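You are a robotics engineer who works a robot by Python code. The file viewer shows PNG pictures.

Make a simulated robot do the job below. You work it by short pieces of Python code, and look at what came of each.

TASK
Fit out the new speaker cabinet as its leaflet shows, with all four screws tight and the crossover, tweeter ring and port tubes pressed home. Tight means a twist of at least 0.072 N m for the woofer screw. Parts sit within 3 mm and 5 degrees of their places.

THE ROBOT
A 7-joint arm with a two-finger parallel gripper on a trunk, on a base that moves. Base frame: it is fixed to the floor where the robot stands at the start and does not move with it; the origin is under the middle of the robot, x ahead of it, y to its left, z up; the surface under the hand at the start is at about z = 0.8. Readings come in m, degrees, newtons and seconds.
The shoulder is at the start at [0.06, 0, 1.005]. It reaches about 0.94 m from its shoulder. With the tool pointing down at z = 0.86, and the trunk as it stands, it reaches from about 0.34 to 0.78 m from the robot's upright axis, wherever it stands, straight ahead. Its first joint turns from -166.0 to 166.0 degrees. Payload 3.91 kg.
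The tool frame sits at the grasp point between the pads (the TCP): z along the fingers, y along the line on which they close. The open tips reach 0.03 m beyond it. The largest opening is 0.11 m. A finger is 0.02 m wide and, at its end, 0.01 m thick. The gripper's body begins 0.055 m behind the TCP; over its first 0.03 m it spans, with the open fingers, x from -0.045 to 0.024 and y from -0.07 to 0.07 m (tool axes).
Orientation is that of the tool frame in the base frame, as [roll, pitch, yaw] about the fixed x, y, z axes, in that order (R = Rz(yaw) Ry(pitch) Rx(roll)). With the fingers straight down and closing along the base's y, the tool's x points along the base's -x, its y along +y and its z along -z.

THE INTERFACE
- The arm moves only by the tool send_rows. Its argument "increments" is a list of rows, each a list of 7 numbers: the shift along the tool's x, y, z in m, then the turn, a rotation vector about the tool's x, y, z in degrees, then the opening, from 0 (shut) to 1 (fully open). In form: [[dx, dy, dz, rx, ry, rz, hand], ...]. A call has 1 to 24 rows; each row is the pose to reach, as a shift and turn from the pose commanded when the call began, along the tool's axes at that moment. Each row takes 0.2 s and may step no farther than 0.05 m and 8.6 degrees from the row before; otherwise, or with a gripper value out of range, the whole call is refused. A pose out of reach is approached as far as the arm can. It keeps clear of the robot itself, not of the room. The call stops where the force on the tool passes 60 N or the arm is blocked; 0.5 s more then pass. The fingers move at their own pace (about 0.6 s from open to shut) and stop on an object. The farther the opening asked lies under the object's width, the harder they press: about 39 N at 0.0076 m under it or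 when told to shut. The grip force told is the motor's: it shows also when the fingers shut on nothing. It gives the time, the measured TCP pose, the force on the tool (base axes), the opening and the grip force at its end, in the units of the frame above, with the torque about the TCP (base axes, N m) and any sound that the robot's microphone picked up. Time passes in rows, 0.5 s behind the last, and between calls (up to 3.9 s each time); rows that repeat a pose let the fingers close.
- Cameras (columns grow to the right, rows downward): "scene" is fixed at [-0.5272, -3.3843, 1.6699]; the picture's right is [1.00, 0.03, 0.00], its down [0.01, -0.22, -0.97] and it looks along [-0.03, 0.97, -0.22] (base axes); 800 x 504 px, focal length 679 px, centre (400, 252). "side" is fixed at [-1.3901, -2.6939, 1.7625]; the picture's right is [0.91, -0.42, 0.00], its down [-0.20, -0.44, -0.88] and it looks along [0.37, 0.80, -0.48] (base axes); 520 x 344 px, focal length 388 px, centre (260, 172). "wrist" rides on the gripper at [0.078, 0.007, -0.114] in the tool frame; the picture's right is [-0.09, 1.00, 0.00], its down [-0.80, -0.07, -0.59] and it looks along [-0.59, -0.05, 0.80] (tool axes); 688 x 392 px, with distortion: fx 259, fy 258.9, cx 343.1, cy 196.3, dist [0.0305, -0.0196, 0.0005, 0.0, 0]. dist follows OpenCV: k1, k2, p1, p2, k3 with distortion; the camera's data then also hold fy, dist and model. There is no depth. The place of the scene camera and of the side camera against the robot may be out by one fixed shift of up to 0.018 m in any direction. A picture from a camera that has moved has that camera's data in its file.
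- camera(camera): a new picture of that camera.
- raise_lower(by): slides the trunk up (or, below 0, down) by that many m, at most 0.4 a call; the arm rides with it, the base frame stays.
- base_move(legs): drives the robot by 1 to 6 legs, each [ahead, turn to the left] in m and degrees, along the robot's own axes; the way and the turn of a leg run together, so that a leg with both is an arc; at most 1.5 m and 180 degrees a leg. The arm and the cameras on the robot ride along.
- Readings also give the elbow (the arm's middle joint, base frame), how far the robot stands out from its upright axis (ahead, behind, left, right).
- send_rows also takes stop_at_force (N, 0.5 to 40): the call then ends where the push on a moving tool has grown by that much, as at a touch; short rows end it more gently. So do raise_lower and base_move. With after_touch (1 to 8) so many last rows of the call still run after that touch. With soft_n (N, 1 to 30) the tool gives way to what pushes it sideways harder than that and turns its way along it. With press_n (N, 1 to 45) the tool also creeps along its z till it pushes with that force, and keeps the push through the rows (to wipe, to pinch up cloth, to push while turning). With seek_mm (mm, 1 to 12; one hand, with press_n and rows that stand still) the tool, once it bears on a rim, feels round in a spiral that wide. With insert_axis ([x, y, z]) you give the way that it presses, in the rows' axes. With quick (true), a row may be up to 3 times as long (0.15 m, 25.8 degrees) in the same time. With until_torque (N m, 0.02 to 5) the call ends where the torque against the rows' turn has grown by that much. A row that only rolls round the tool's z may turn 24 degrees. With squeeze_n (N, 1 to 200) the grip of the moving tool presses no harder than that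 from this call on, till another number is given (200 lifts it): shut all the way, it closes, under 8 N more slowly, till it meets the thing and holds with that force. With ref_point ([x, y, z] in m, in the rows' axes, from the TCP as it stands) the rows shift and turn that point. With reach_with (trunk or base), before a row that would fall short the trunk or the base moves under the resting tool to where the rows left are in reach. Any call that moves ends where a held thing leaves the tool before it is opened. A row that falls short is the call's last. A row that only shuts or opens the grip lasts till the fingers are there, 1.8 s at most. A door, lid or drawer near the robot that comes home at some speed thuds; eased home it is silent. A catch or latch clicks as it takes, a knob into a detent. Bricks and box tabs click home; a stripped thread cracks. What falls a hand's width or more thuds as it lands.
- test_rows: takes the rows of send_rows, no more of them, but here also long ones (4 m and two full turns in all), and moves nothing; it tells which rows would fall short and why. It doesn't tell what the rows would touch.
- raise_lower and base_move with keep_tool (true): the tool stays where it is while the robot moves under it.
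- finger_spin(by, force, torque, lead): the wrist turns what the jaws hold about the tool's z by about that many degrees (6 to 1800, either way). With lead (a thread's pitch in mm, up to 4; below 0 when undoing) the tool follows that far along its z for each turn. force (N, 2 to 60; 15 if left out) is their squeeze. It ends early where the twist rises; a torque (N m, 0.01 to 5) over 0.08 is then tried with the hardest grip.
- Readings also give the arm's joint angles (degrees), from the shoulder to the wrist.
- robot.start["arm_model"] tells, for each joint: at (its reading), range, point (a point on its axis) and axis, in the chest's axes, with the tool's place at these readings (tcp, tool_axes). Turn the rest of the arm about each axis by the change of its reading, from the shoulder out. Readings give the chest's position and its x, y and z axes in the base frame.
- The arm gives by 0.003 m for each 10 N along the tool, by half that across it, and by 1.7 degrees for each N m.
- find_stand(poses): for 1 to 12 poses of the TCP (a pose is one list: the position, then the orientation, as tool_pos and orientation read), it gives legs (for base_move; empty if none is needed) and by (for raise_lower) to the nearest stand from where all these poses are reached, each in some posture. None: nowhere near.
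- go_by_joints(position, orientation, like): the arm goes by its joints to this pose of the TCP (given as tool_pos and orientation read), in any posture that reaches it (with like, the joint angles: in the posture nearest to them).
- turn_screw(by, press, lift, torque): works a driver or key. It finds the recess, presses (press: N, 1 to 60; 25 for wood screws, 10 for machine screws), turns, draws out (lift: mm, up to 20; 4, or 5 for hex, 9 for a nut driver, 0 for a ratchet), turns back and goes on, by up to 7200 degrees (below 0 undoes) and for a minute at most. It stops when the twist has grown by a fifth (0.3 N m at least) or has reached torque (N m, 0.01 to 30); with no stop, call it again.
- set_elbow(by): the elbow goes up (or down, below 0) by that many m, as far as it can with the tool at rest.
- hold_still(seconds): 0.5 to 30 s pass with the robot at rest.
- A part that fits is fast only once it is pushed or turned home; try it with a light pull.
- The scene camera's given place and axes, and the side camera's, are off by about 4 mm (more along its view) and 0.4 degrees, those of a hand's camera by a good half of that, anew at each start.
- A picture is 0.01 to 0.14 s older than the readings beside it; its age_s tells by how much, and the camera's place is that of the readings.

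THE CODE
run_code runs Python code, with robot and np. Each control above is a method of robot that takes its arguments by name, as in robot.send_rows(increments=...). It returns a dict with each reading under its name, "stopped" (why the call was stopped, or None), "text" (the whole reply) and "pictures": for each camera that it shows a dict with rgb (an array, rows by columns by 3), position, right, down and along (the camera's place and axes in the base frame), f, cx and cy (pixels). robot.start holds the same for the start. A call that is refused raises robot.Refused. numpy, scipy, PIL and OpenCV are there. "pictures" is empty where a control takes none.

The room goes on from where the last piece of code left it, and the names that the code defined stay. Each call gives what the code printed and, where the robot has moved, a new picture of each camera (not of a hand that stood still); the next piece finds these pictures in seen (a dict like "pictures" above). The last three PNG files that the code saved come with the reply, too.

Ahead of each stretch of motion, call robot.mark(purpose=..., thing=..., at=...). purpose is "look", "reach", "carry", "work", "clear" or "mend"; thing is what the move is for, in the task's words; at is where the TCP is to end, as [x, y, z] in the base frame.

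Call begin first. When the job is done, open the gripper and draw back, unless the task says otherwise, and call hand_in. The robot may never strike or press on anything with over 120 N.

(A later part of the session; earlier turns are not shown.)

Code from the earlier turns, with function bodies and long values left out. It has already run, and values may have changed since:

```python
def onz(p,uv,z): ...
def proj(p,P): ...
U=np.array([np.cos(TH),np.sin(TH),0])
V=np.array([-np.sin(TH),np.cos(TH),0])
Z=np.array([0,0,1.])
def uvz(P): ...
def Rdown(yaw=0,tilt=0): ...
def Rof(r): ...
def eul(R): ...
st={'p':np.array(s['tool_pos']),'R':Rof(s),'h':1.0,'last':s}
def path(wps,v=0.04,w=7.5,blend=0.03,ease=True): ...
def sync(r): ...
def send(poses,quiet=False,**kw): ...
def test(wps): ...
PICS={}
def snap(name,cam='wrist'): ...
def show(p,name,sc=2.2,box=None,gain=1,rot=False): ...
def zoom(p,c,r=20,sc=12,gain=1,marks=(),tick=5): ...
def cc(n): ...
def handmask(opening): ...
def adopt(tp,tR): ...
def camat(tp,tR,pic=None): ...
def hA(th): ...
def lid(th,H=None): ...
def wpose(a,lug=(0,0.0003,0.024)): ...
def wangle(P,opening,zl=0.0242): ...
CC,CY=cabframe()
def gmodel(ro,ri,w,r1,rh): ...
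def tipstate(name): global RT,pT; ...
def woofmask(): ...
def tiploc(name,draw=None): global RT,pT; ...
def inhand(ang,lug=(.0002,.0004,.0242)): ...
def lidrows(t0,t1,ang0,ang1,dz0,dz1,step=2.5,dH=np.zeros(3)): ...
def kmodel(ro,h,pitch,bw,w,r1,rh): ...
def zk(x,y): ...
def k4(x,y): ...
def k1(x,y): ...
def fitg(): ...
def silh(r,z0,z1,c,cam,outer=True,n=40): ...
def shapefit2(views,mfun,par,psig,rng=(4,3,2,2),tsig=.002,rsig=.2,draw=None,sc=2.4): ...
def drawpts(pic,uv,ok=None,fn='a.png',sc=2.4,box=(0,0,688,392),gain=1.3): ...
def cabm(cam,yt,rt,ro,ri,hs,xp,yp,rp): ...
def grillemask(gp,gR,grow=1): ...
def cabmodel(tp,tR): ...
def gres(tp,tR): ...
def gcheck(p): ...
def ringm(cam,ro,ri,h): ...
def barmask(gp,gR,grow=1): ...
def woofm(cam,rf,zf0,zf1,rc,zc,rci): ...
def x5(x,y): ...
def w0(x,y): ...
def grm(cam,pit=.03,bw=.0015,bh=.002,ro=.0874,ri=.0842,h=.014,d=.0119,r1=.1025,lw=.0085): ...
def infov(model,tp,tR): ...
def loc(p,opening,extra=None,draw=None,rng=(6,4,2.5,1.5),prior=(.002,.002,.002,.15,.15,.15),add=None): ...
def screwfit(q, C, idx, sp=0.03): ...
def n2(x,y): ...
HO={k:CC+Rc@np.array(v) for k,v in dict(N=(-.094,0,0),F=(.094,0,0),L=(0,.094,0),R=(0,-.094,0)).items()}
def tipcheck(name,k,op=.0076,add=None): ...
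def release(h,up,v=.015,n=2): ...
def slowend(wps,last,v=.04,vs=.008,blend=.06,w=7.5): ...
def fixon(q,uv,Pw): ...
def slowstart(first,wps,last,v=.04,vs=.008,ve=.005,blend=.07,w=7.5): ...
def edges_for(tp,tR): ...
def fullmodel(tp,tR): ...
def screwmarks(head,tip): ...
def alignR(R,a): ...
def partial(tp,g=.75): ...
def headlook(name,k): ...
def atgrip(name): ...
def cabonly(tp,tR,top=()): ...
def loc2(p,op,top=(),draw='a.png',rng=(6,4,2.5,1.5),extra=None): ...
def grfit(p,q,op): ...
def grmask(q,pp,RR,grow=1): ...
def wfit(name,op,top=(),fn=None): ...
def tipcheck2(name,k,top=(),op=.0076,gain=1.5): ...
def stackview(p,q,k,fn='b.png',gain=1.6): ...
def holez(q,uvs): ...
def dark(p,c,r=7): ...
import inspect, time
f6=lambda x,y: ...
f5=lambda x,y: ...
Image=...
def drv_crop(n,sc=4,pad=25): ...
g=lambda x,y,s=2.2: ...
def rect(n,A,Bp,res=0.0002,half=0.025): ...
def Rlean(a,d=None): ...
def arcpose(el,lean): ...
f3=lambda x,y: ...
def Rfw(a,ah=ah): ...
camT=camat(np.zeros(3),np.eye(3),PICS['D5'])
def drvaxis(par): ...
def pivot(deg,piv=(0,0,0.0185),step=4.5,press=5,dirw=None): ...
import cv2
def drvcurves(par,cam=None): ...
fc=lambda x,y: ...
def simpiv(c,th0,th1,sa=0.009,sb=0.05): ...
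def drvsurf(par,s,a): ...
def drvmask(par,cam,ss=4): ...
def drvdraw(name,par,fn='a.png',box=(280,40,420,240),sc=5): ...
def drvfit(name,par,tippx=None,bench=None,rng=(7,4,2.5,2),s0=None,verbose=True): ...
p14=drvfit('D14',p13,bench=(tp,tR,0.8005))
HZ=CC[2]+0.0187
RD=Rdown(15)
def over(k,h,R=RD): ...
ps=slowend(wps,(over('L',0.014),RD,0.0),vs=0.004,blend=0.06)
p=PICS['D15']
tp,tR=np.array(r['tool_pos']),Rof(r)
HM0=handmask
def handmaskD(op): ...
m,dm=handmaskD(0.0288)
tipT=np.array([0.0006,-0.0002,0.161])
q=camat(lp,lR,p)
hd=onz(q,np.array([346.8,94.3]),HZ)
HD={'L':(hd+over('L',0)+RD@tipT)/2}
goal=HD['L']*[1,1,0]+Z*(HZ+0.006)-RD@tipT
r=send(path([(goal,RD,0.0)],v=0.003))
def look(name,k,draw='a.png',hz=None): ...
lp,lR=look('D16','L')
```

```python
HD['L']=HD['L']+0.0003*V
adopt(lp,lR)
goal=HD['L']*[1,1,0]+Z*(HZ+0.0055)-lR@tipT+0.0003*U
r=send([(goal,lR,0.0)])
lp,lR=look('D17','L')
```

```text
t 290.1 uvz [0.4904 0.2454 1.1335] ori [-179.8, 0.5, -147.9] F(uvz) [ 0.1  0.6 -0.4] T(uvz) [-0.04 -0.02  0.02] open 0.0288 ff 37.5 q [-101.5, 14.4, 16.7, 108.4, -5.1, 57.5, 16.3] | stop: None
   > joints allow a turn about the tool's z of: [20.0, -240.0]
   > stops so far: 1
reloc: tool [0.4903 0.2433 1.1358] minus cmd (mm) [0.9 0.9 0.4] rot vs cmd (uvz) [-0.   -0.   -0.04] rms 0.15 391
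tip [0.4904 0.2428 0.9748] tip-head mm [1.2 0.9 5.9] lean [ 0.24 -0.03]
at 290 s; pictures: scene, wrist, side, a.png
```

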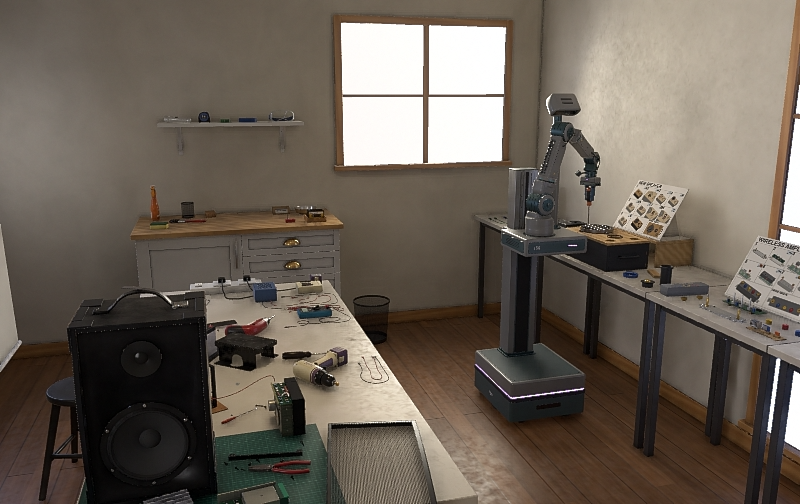

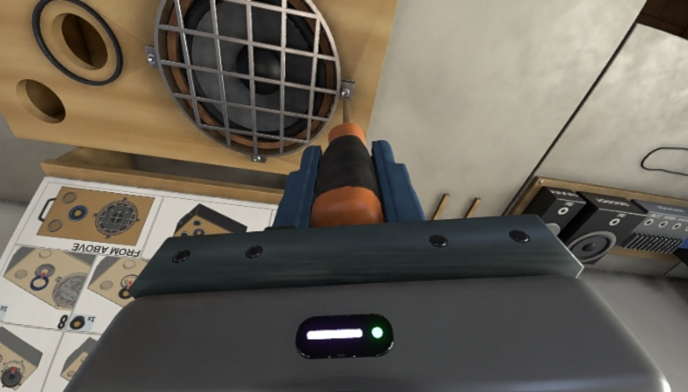

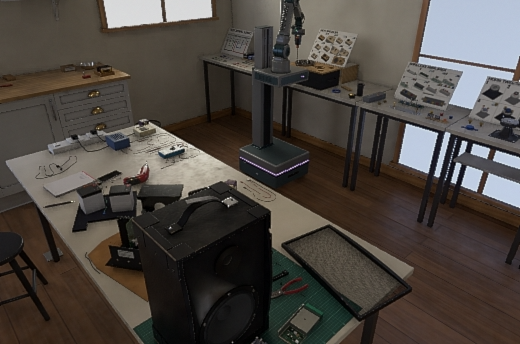

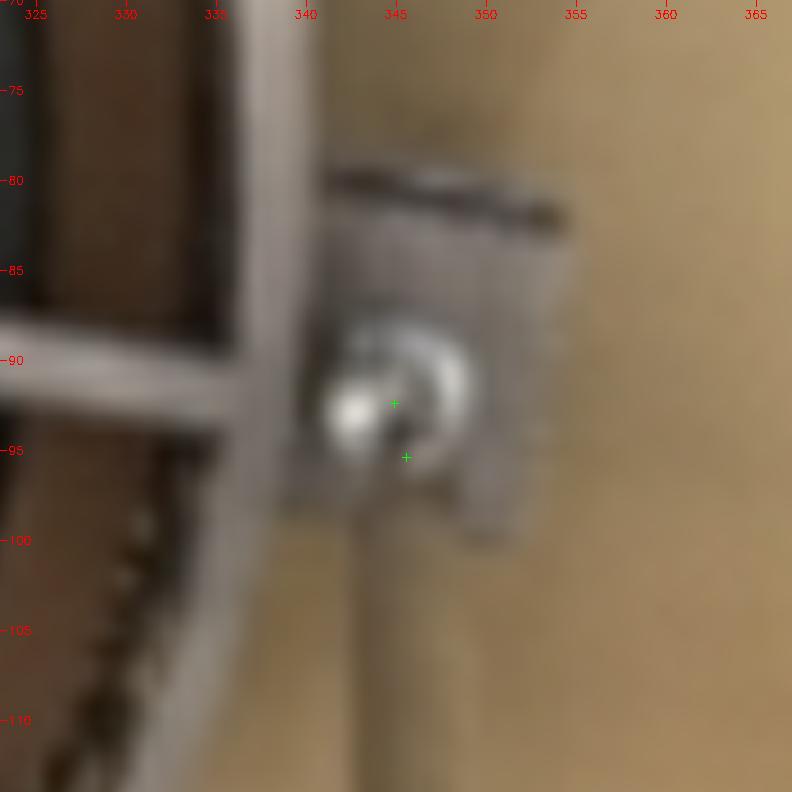

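```python
robot.mark(purpose='work',thing='woofer screw (left)',at=[float(x) for x in st['p']-Z*0.012])
r=robot.turn_screw(by=3000,press=10,lift=4,torque=0.12)
print(r['text']); sync(r); st['h']=0.0
snap('D18'); p=PICS['D18']; show(p,'a.png'); show(p,'b.png',sc=14,box=(316,70,376,130),gain=1.3)
p18=drvfit('D18',p14,s0=p14[2])
```

```text
time_s: 351.3
tool_pos: [0.3939, 0.3765, 1.131]
orientation: [-179.9, 0.1, -133.2]
force: [0.4, -0.2, -0.4]
torque: [0.0, -0.02, -0.03]
opening: 0.0288
finger_force: 37.8
joint angles: [-92.2, 15.3, 27.5, 109.3, -8.6, 57.2, 4.7]
elbow: [0.1902, 0.1343, 1.4951]
trunk travel left (down, up): [-0.58, 0.03]
robot x, y, heading: [0.0516, 0.1299, -72.1]
stands out: [0.252, 0.25, 0.455, 0.258]
chest position: [0.054, 0.129, 1.1349]
chest axes: [[0.3086, -0.9512, 0.0001], [0.9512, 0.3086, -0.0002], [0.0002, 0.0001, 1.0]]
stops so far: 1
turned: 638.0
D18 x0 1.5 mm th -0.36 s0 60.9 y0 -0.3 ps -0.18 roll -5.4 n 74 rms 0.68 tip [ 0.0006 -0.0007  0.1611] rear [ 0.0018 -0.0001 -0.0428]
at 351 s; pictures: scene, wrist, side, a.png, b.png
```

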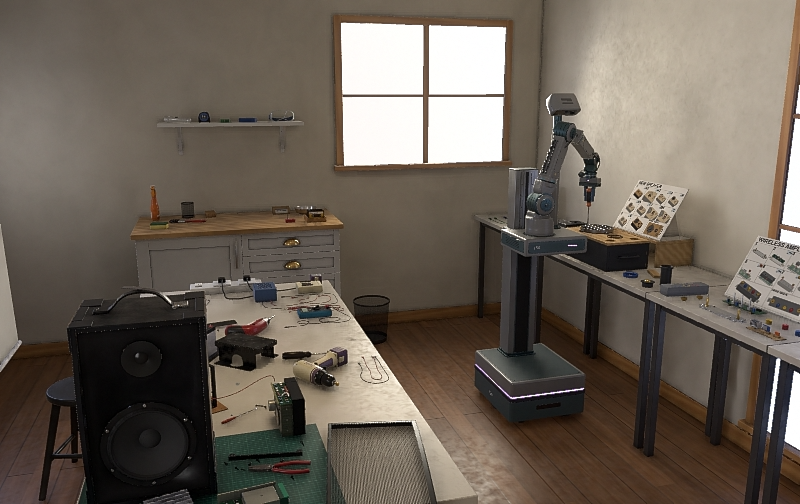

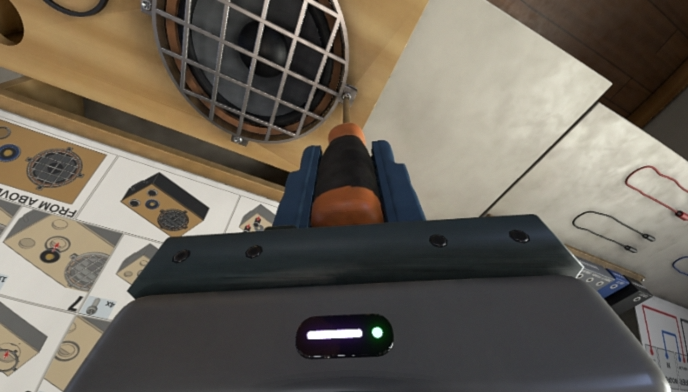

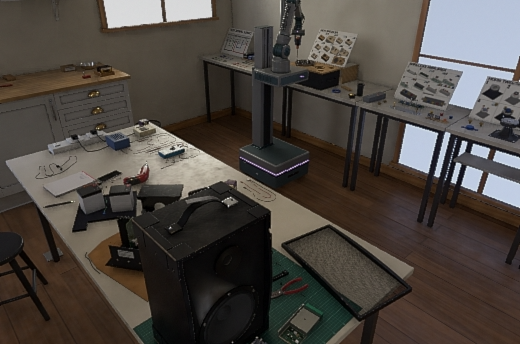

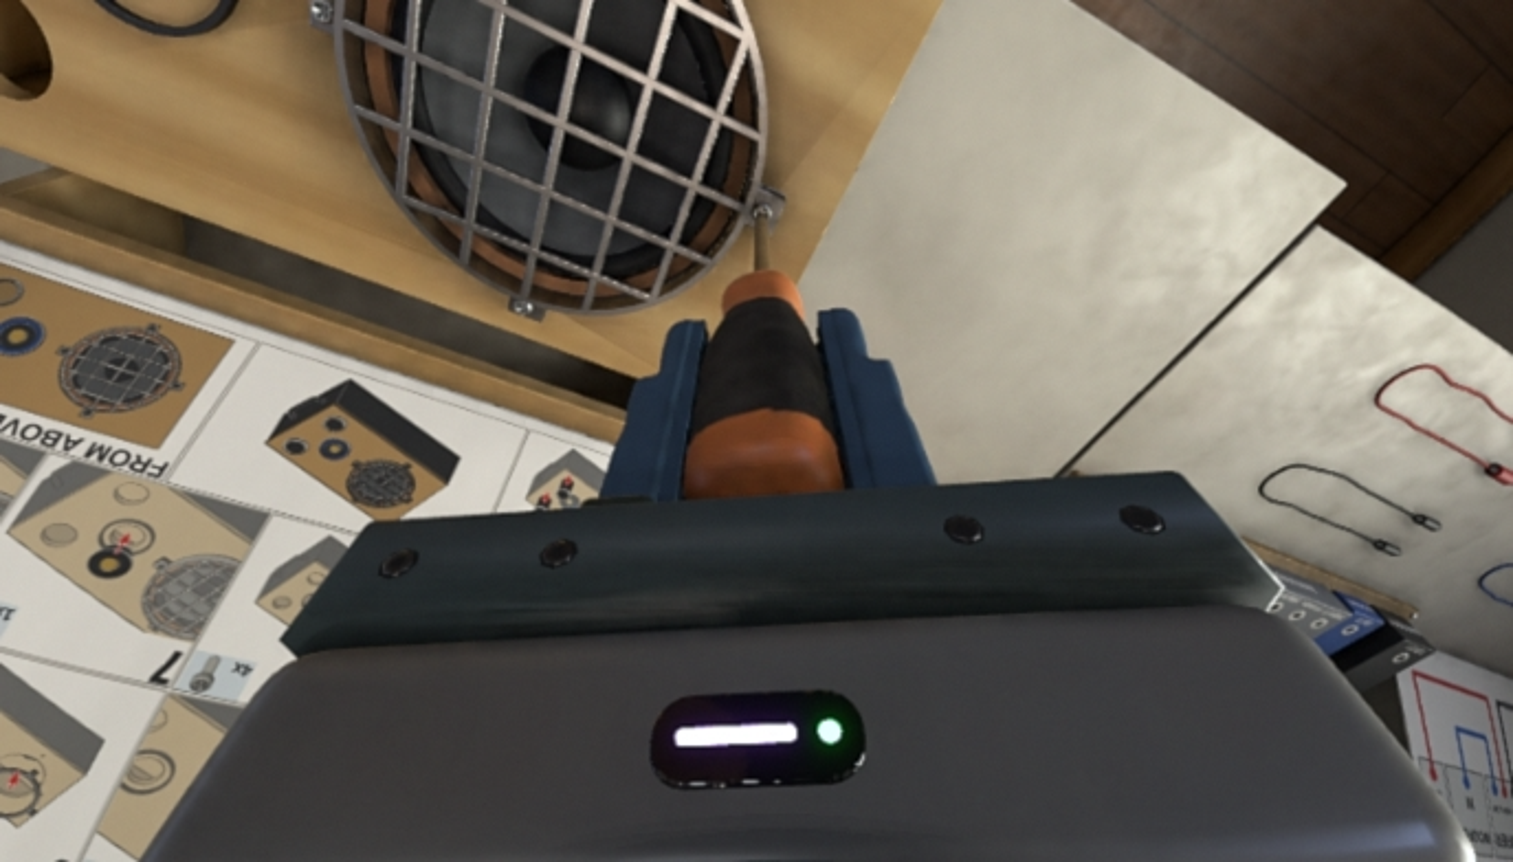

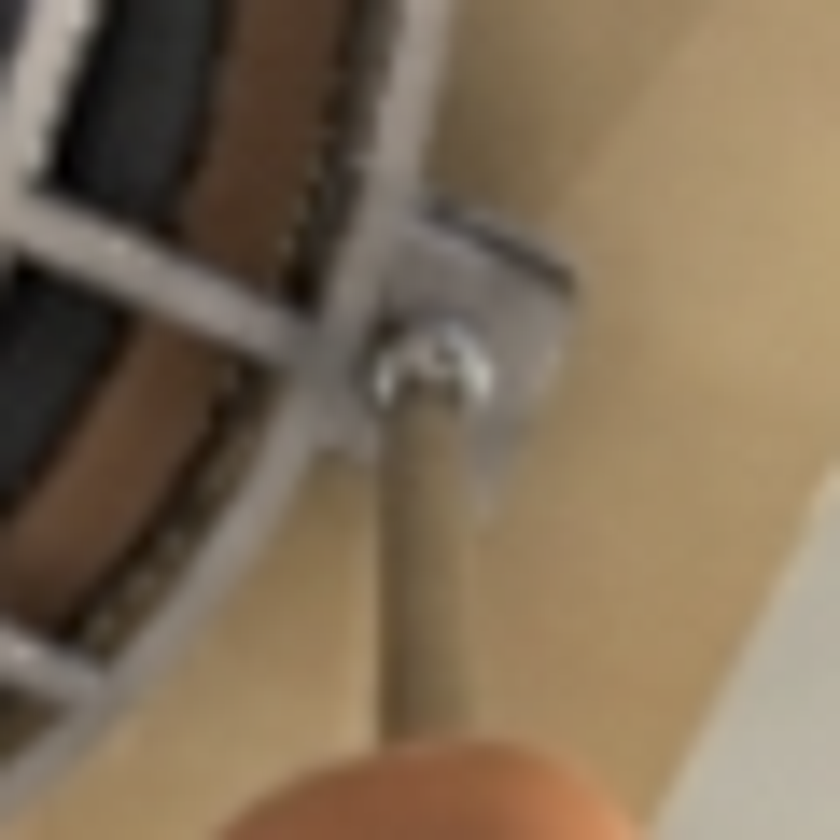

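```python
t0=time.time()
r=robot.turn_screw(by=3000,press=10,lift=4,torque=0.12)
print(r['text']); sync(r); st['h']=0.0; print(time.time()-t0)
snap('D19'); p=PICS['D19']; show(p,'b.png',sc=14,box=(316,70,376,130),gain=1.3)
```

```text
time_s: 399.7
tool_pos: [0.3956, 0.3777, 1.1283]
orientation: [-179.8, -0.3, -113.0]
force: [-0.2, -0.5, -0.4]
torque: [0.0, 0.01, -0.01]
opening: 0.0288
finger_force: 37.8
joint angles: [-83.6, 17.5, 38.5, 108.9, -13.2, 58.1, -11.1]
elbow: [0.2068, 0.122, 1.4895]
trunk travel left (down, up): [-0.581, 0.029]
robot x, y, heading: [0.0516, 0.1299, -72.1]
stands out: [0.252, 0.25, 0.458, 0.258]
chest position: [0.0535, 0.1294, 1.136]
chest axes: [[0.3086, -0.9512, 0.0], [0.9512, 0.3086, -0.0004], [0.0004, 0.0002, 1.0]]
stops so far: 1
turned: 732.0
147.28319692611694
at 400 s; pictures: scene, wrist, side, b.png
```

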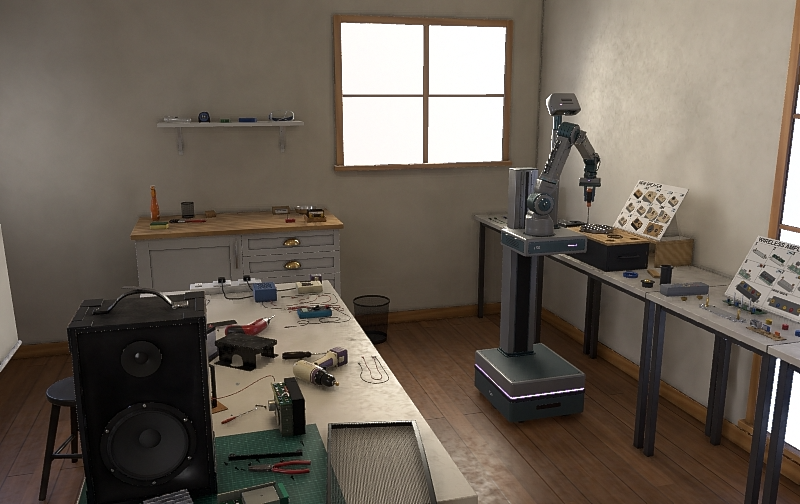

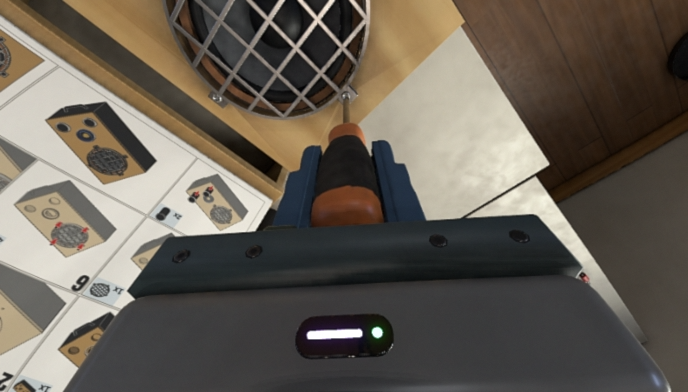

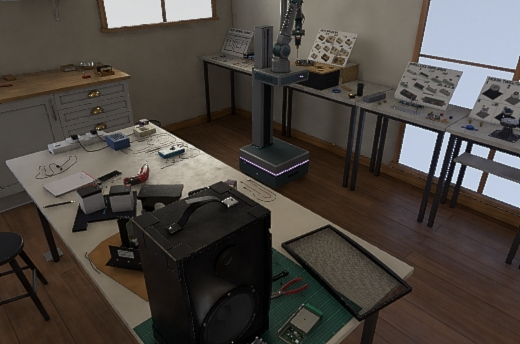

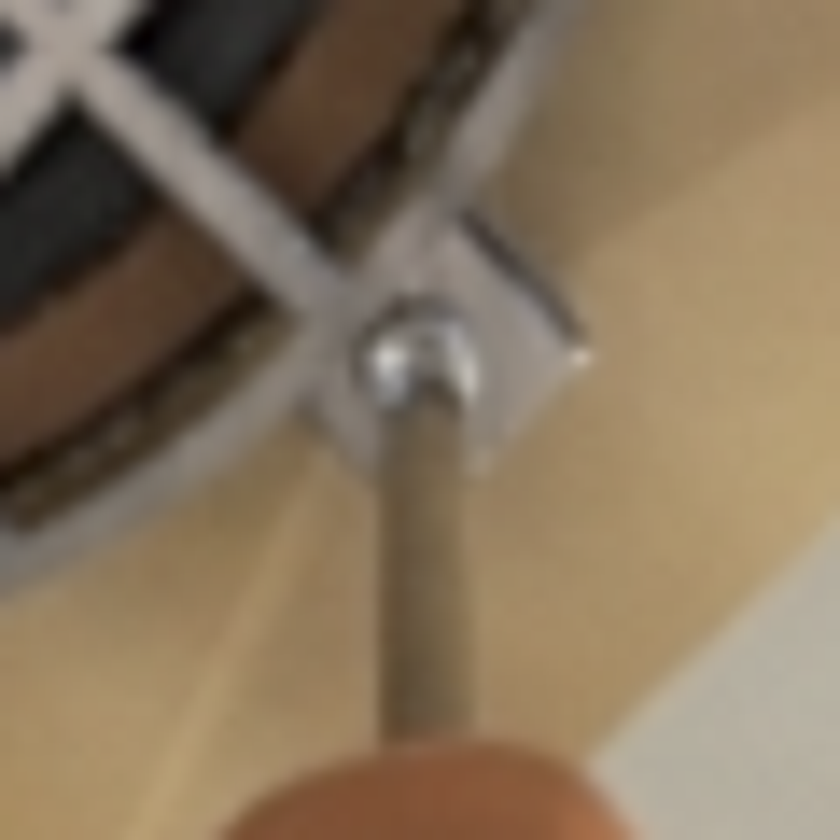

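```python
print({k:v for k,v in r.items() if k not in('text','pictures')})
for n in ('D17','D18','D19'):
    p=PICS[n]
    try:
        q=cc(n); adopt(q['tp'],q['tR']) if 'tp' in q else None
        lp,lR=loc(p,0.0288,draw=None); print(n,'tip',uvz(lp+lR@tipT).round(4),'over baffle %.1f'%(((lp+lR@tipT)[2]-CC[2])*1000),'lean',np.degrees(uvz(lR[:,2])[:2]).round(2))
    except Exception as e: print(n,'ERR',e)
sync(r); st['h']=0.0
```

```text
{'stopped': None, 'time_s': 399.7, 'tool_pos': [0.3956, 0.3777, 1.1283], 'orientation': [-179.8, -0.3, -113.0], 'force': [-0.2, -0.5, -0.4], 'torque': [0.0, 0.01, -0.01], 'opening': 0.0288, 'finger_force': 37.8, 'joint angles': [-83.6, 17.5, 38.5, 108.9, -13.2, 58.1, -11.1], 'elbow': [0.2068, 0.122, 1.4895], 'trunk travel left (down, up)': [-0.581, 0.029], 'robot x, y, heading': [0.0516, 0.1299, -72.1], 'stands out': [0.252, 0.25, 0.458, 0.258], 'chest position': [0.0535, 0.1294, 1.136], 'chest axes': [[0.3086, -0.9512, 0.0], [0.9512, 0.3086, -0.0004], [0.0004, 0.0002, 1.0]], 'stops so far': 1, 'turned': 732.0}
reloc: tool [0.4903 0.2433 1.1358] minus cmd (mm) [-0.5  0.6  1.8] rot vs cmd (uvz) [0.05 0.08 0.02] rms 0.15 391
D17 tip [0.4904 0.2428 0.9748] over baffle 24.6 lean [ 0.24 -0.03]
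reloc: tool [0.4878 0.2414 1.1318] minus cmd (mm) [-0.2 -0.2  0.2] rot vs cmd (uvz) [-0.12  0.22  0.04] rms 0.16 261
D18 tip [0.4873 0.2403 0.9708] over baffle 20.6 lean [-0.01 -0.23]
reloc: tool [0.4887 0.2425 1.13  ] minus cmd (mm) [-0.9 -0.2  0.4] rot vs cmd (uvz) [0.01 0.14 0.12] rms 0.15 173
D19 tip [0.4881 0.2405 0.969 ] over baffle 18.8 lean [-0.12 -0.51]
at 400 s; pictures: none, as the robot has not moved
```

```python
r=robot.turn_screw(by=3000,press=10,lift=4,torque=0.12)
print(r['text']); print(r['stopped']); sync(r); st['h']=0.0
snap('D20'); p=PICS['D20']; show(p,'b.png',sc=14,box=(316,70,376,130),gain=1.3)
lp,lR=loc(p,0.0288,draw=None); print('tip',uvz(lp+lR@tipT).round(4),'over baffle %.1f'%(((lp+lR@tipT)[2]-CC[2])*1000),'lean',np.degrees(uvz(lR[:,2])[:2]).round(2))
```

```text
time_s: 423.2
tool_pos: [0.3947, 0.3778, 1.1226]
orientation: [179.8, -0.1, 119.5]
force: [0.8, -0.4, -0.5]
torque: [-0.02, 0.01, 0.03]
opening: 0.0288
finger_force: 38.3
joint angles: [-99.9, 15.3, 18.5, 109.5, -5.8, 55.8, 109.4]
elbow: [0.187, 0.1463, 1.491]
trunk travel left (down, up): [-0.581, 0.029]
robot x, y, heading: [0.0516, 0.1299, -72.1]
stands out: [0.252, 0.25, 0.46, 0.258]
chest position: [0.0533, 0.1293, 1.1355]
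chest axes: [[0.3085, -0.9512, 0.0], [0.9512, 0.3085, -0.0002], [0.0002, 0.0, 1.0]]
stops so far: 1
turned: 474.0
stopped: the twist has grown
the twist has grown
reloc: tool [0.4887 0.2426 1.1232] minus cmd (mm) [-0.5 -0.7  0.6] rot vs cmd (uvz) [-0.26 -0.12  0.21] rms 0.23 136
tip [0.4892 0.2428 0.9622] over baffle 12.0 lean [ 0.3  -0.12]
at 423 s; pictures: scene, wrist, side, b.png
```

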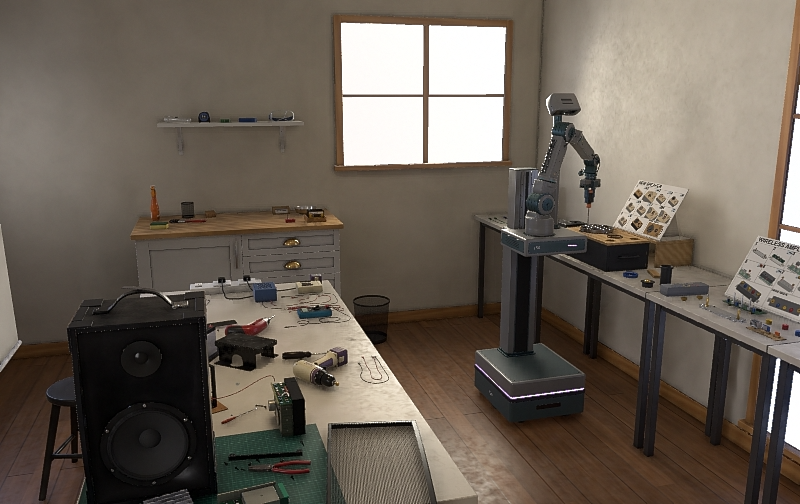

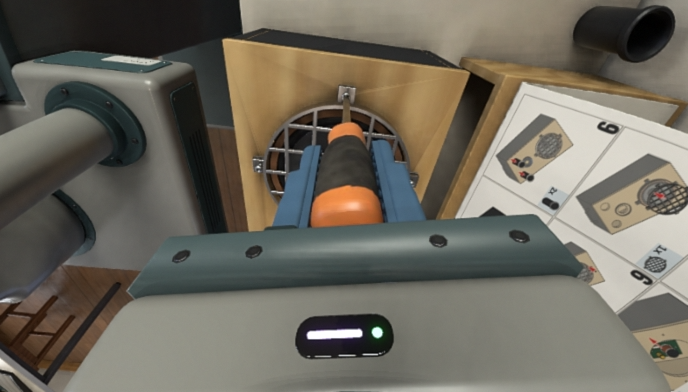

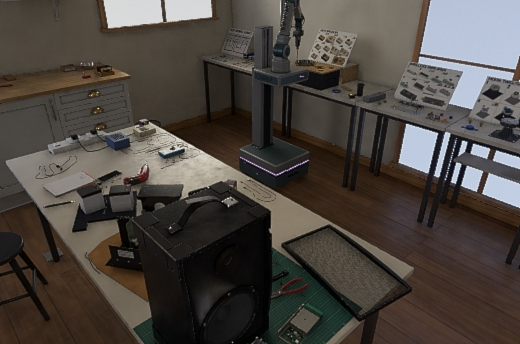

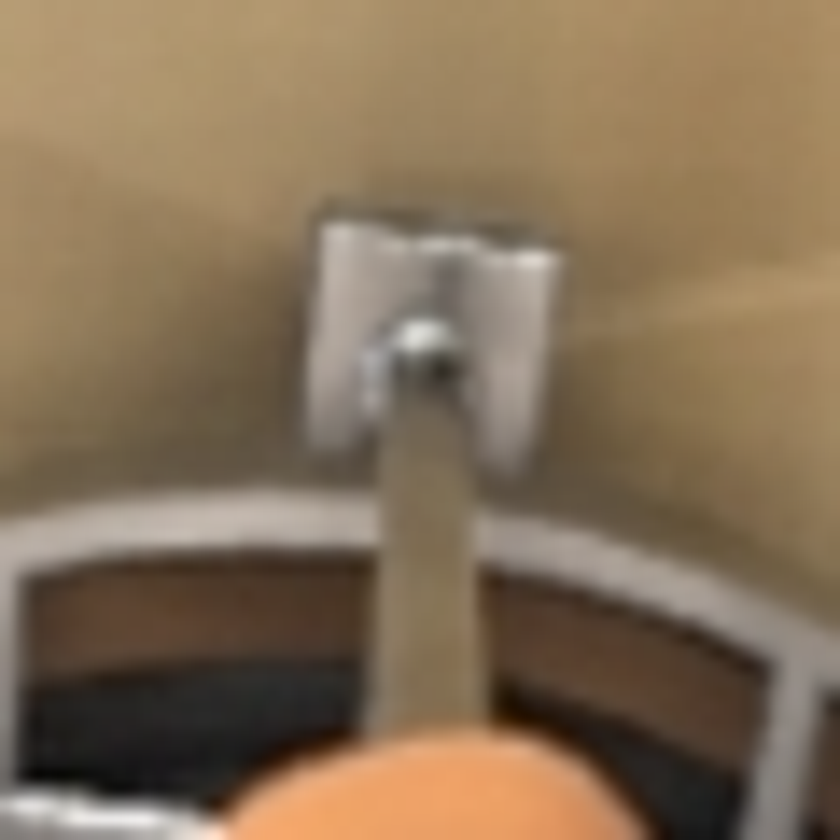

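```python
adopt(lp,lR); st['h']=0.0
def toscrew(k,yaw,h=0.009,clear=0.042):
    y0=(eul(st['R'])[2]-eul(Rdown(0))[2]+180)%360-180
    T0=st['p']+st['R']@tipT; T1=HD.get(k,over(k,0)+RD@tipT)*[1,1,0]+Z*HZ
    def W(T,y): R=Rdown(y); return (T-R@tipT,R,0.0)
    up=T0*[1,1,0]+Z*(CC[2]+clear); dn=T1*[1,1,0]+Z*(CC[2]+clear)
    first=(st['p']+Z*0.010,st['R'],0.0)
    wps=[W(up,y0+0.06*(yaw-y0)),W((up+dn)/2+Z*0.004,(y0+yaw)/2),W(dn,yaw-0.05*(yaw-y0)),W(T1+Z*(h+0.006),yaw)]
    ps=slowstart(first,wps,W(T1+Z*h,yaw),v=0.035,vs=0.006,ve=0.003,blend=0.015,w=8.3)
    return ps
ps=toscrew('R',95); print(len(ps)); print(np.array([list(uvz(p+R@tipT))+[eul(R)[2]] for p,R,h in ps]).round(3))
test([(ps[i][0],ps[i][1]) for i in range(0,len(ps),3)]+[ps[-1][:2]])
```

```text
26
[[   0.489    0.243    0.967  119.706]
 [   0.489    0.243    0.972  119.706]
 [   0.489    0.243    0.98   123.814]
 [   0.489    0.24     0.989  132.03 ]
 [   0.489    0.231    0.993  140.249]
 [   0.489    0.22     0.993  148.468]
 [   0.49     0.21     0.994  156.687]
 [   0.49     0.199    0.994  164.906]
 [   0.49     0.189    0.994  173.125]
 [   0.49     0.179    0.995 -178.656]
 [   0.49     0.169    0.995 -170.437]
 [   0.49     0.158    0.996 -162.218]
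 [   0.49     0.148    0.996 -153.999]
 [   0.49     0.138    0.996 -145.78 ]
 [   0.491    0.128    0.995 -137.561]
 [   0.491    0.118    0.995 -129.342]
 [   0.491    0.108    0.995 -121.123]
 [   0.491    0.098    0.994 -112.904]
 [   0.491    0.088    0.994 -104.685]
 [   0.491    0.078    0.993  -96.466]
 [   0.491    0.068    0.993  -88.247]
 [   0.491    0.057    0.991  -80.028]
 [   0.491    0.053    0.988  -71.809]
 [   0.491    0.053    0.984  -67.7  ]
 [   0.491    0.053    0.981  -67.7  ]
 [   0.491    0.053    0.978  -67.7  ]]
every row is in reach
at 423 s; pictures: scene, wrist, side
```

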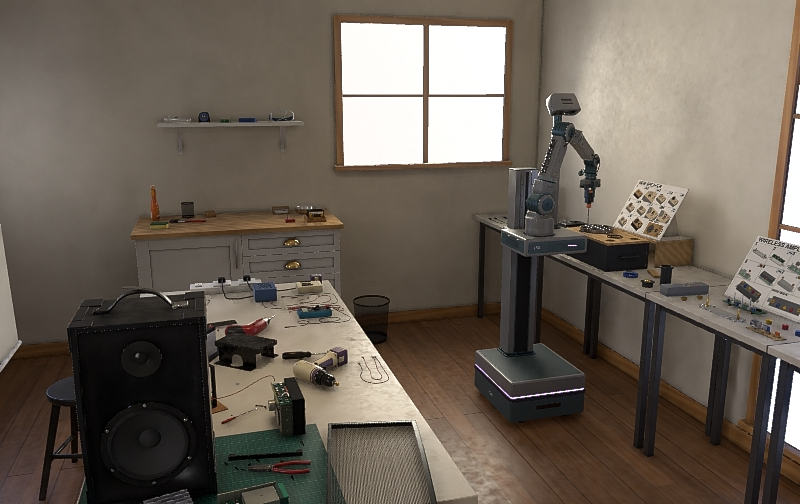

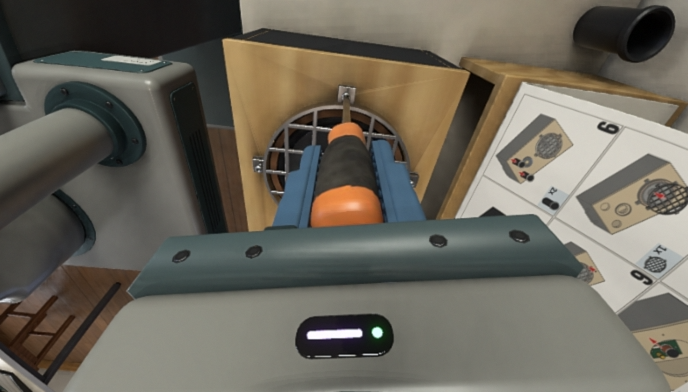

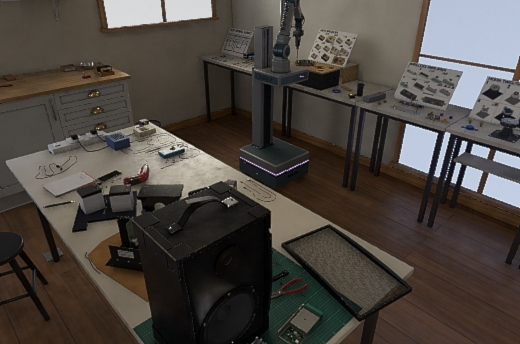

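```python
ps=toscrew('R',78); print(len(ps))
robot.mark(purpose='reach',thing='woofer screw (right)',at=[float(x) for x in ps[-1][0]])
r=send(ps)
lp,lR=look('D21','R')
```

```text
24
t 428.3 uvz [0.4905 0.0563 1.1368] ori [179.6, 0.3, -85.1] F(uvz) [ 0.4 -0.1 -0.1] T(uvz) [ 0.02 -0.01 -0.01] open 0.0288 ff 37.0 q [-63.2, 9.0, 29.7, 116.2, -4.9, 56.4, -71.7] | stop: None
   > joints allow a turn about the tool's z of: [250.0, -100.0]
   > stops so far: 1
reloc: tool [0.4906 0.0522 1.1384] minus cmd (mm) [-0.8 -1.7 -0.5] rot vs cmd (uvz) [ 0.39  0.39 -0.26] rms 0.28 191
tip [0.4896 0.0527 0.9774] tip-head mm [-1.8 -0.6  8.5] lean [-0.39  0.39]
at 428 s; pictures: scene, wrist, side, a.png
```

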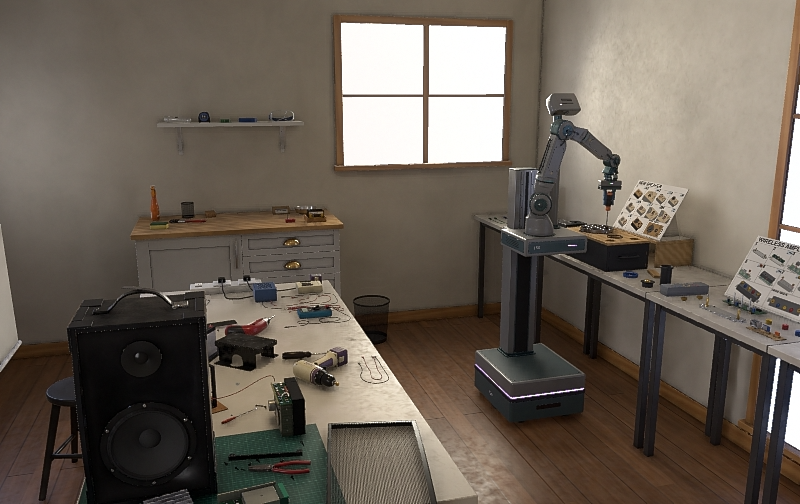

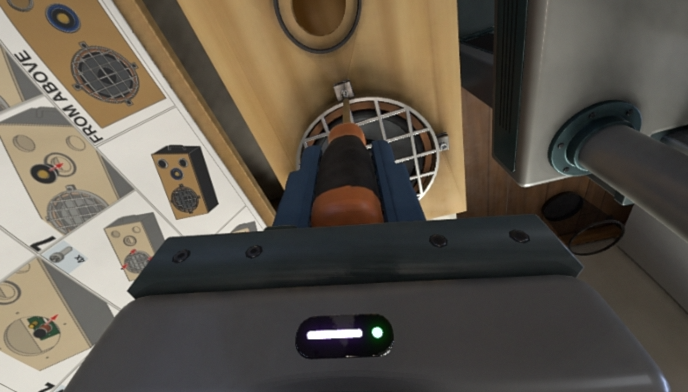

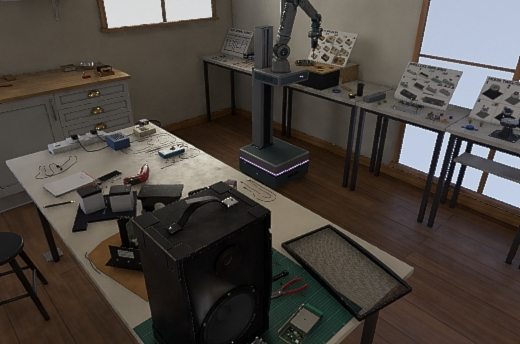

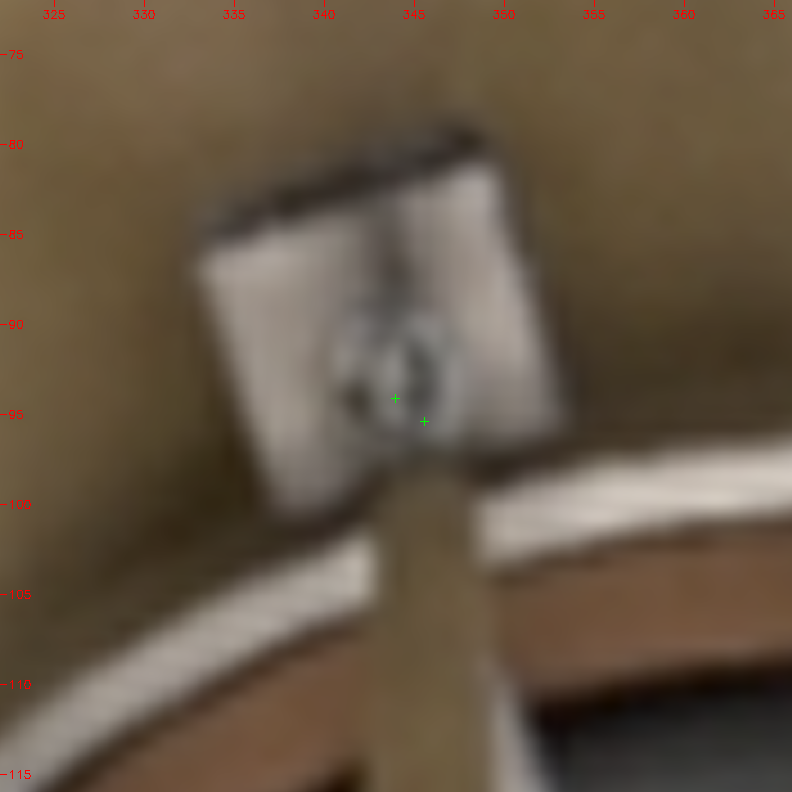

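```python
def center(k,lp,lR,px=None,name=None,gain=0.85,h=0.005):
    H=HD.get(k,over(k,0)+RD@tipT)
    if px is not None:
        hs=onz(camat(lp,lR,PICS[name]),np.array(px),HZ); H=0.65*hs+0.35*H
    HD[k]=H; adopt(lp,lR); st['h']=0.0
    e=H*[1,1,0]+Z*(HZ+h)-(lp+lR@tipT); e[:2]*=gain; print('move mm',(uvz(e)*1000).round(1))
    return send([(lp+e*0.55,lR,0.0),(lp+e,lR,0.0)])
r=center('R',lp,lR,(344.1,93.3),'D21')
lp,lR=look('D22','R')
```

```text
move mm [ 1.3  0.1 -3.5]
t 429.1 uvz [0.4924 0.054  1.1333] ori [179.8, 0.4, -85.0] F(uvz) [-0.2  0.3 -0.7] T(uvz) [ 0.04 -0.   -0.02] open 0.0288 ff 37.6 q [-63.3, 9.5, 29.7, 116.2, -5.2, 55.8, -71.4] | stop: None
   > joints allow a turn about the tool's z of: [250.0, -100.0]
   > stops so far: 1
reloc: tool [0.4921 0.0515 1.1351] minus cmd (mm) [ 0.1 -0.8  0.2] rot vs cmd (uvz) [ 0.15 -0.18 -0.06] rms 0.25 193
tip [0.4916 0.0523 0.9741] tip-head mm [ 0.4 -0.4  5.2] lean [-0.2   0.54]
at 429 s; pictures: scene, wrist, side, a.png
```

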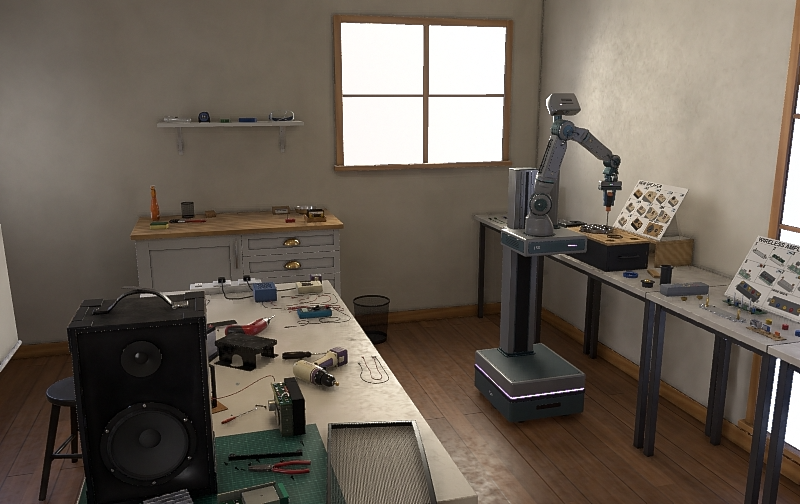

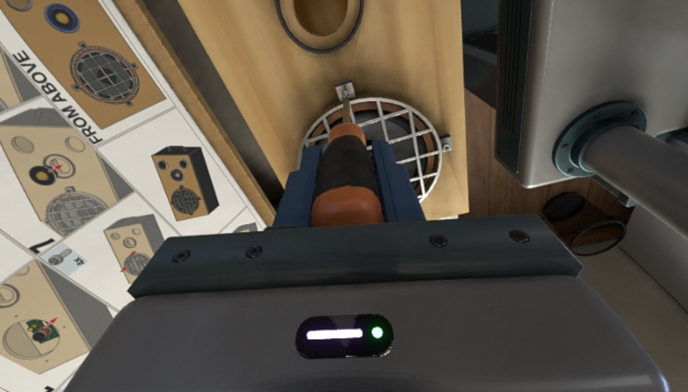

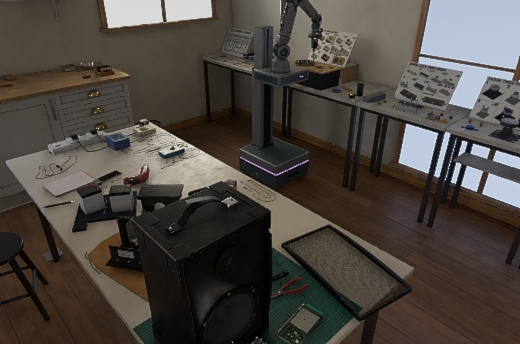

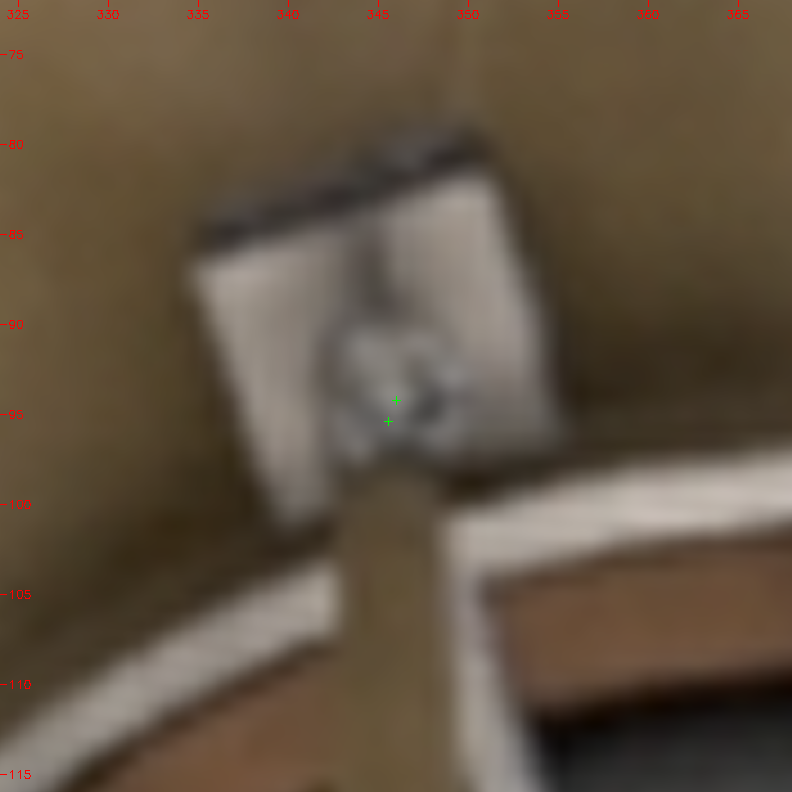

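```python
TOT={'L':1844}
def drive(k,name):
    global r,lp,lR
    robot.mark(purpose='work',thing='woofer screw (%s)'%{'L':'left','R':'right','N':'near','F':'far'}[k],at=[float(x) for x in st['p']-Z*0.008])
    r=robot.turn_screw(by=3000,press=10,lift=4,torque=0.12); sync(r); st['h']=0.0
    TOT[k]=TOT.get(k,0)+r.get('turned',0)
    print('t',r['time_s'],'q',r['joint angles'],'|',r['text'].split('stops so far')[-1],'| total',TOT[k])
    snap(name); p=PICS[name]; show(p,'b.png',sc=14,box=(316,70,376,130),gain=1.3)
    lp,lR=loc(p,0.0288,draw=None); T=lp+lR@tipT
    print('tip-head xy',(uvz(T-HD[k])*1000).round(1)[:2],'over baffle %.1f'%((T[2]-CC[2])*1000),'lean',np.degrees(uvz(lR[:,2])[:2]).round(2))
drive('R','D23')
```

```text
t 488.2 q [-77.6, 8.3, 13.6, 117.2, -1.8, 54.5, 127.3] | : 1
turned: 1018.0 | total 1018.0
reloc: tool [0.49   0.0529 1.1319] minus cmd (mm) [-1.2 -0.3  2.6] rot vs cmd (uvz) [-0.17 -0.37  0.2 ] rms 0.24 280
tip-head xy [0.7 1.8] over baffle 20.7 lean [0.62 0.38]
at 488 s; pictures: scene, wrist, side, b.png
```

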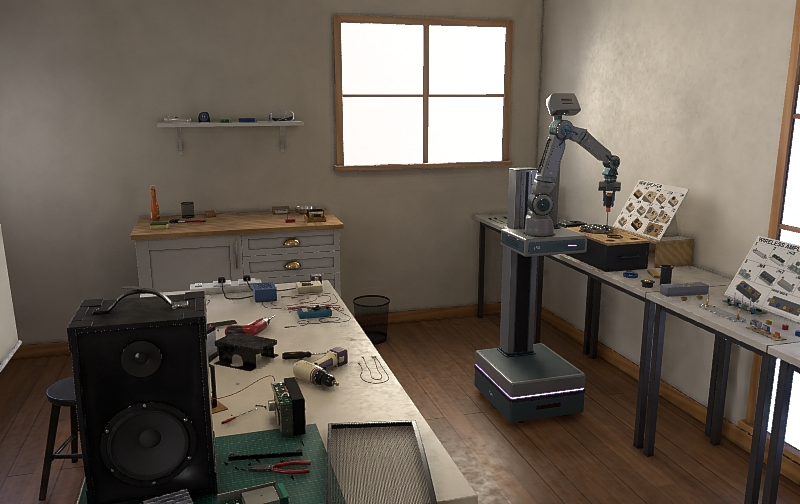

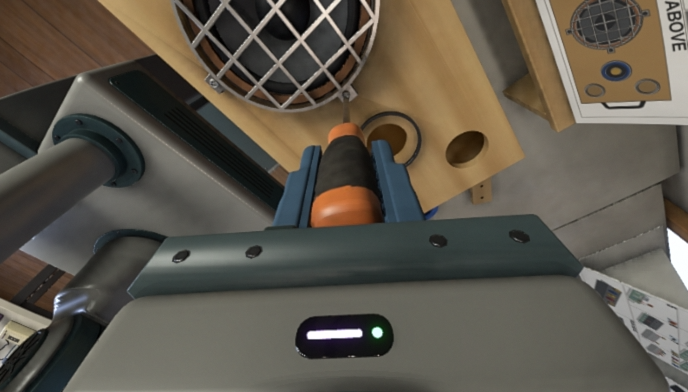

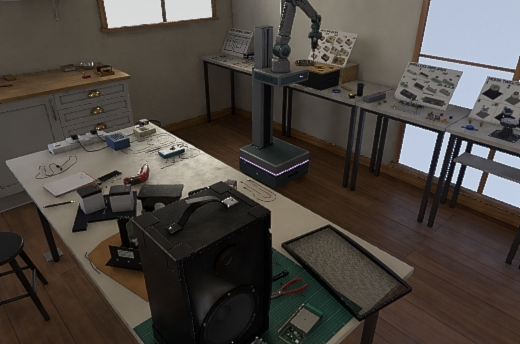

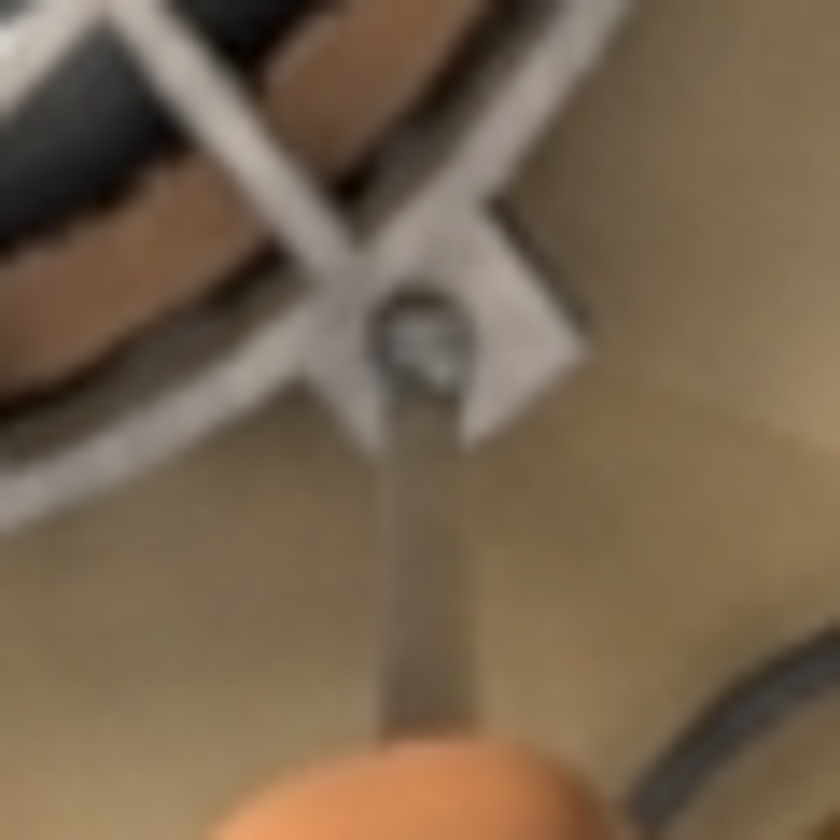

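```python
drive('R','D24')
```

```text
t 532.6 q [-46.3, 12.8, 49.7, 117.5, -12.2, 54.4, -130.2] | : 1
turned: 823.0
stopped: the twist has grown | total 1841.0
reloc: tool [0.4912 0.0527 1.1247] minus cmd (mm) [-0.6 -2.5  1.7] rot vs cmd (uvz) [-0.09 -0.31  0.3 ] rms 0.16 324
tip-head xy [ 2.2 -1. ] over baffle 13.5 lean [ 0.55 -0.27]
at 533 s; pictures: scene, wrist, side, b.png
```

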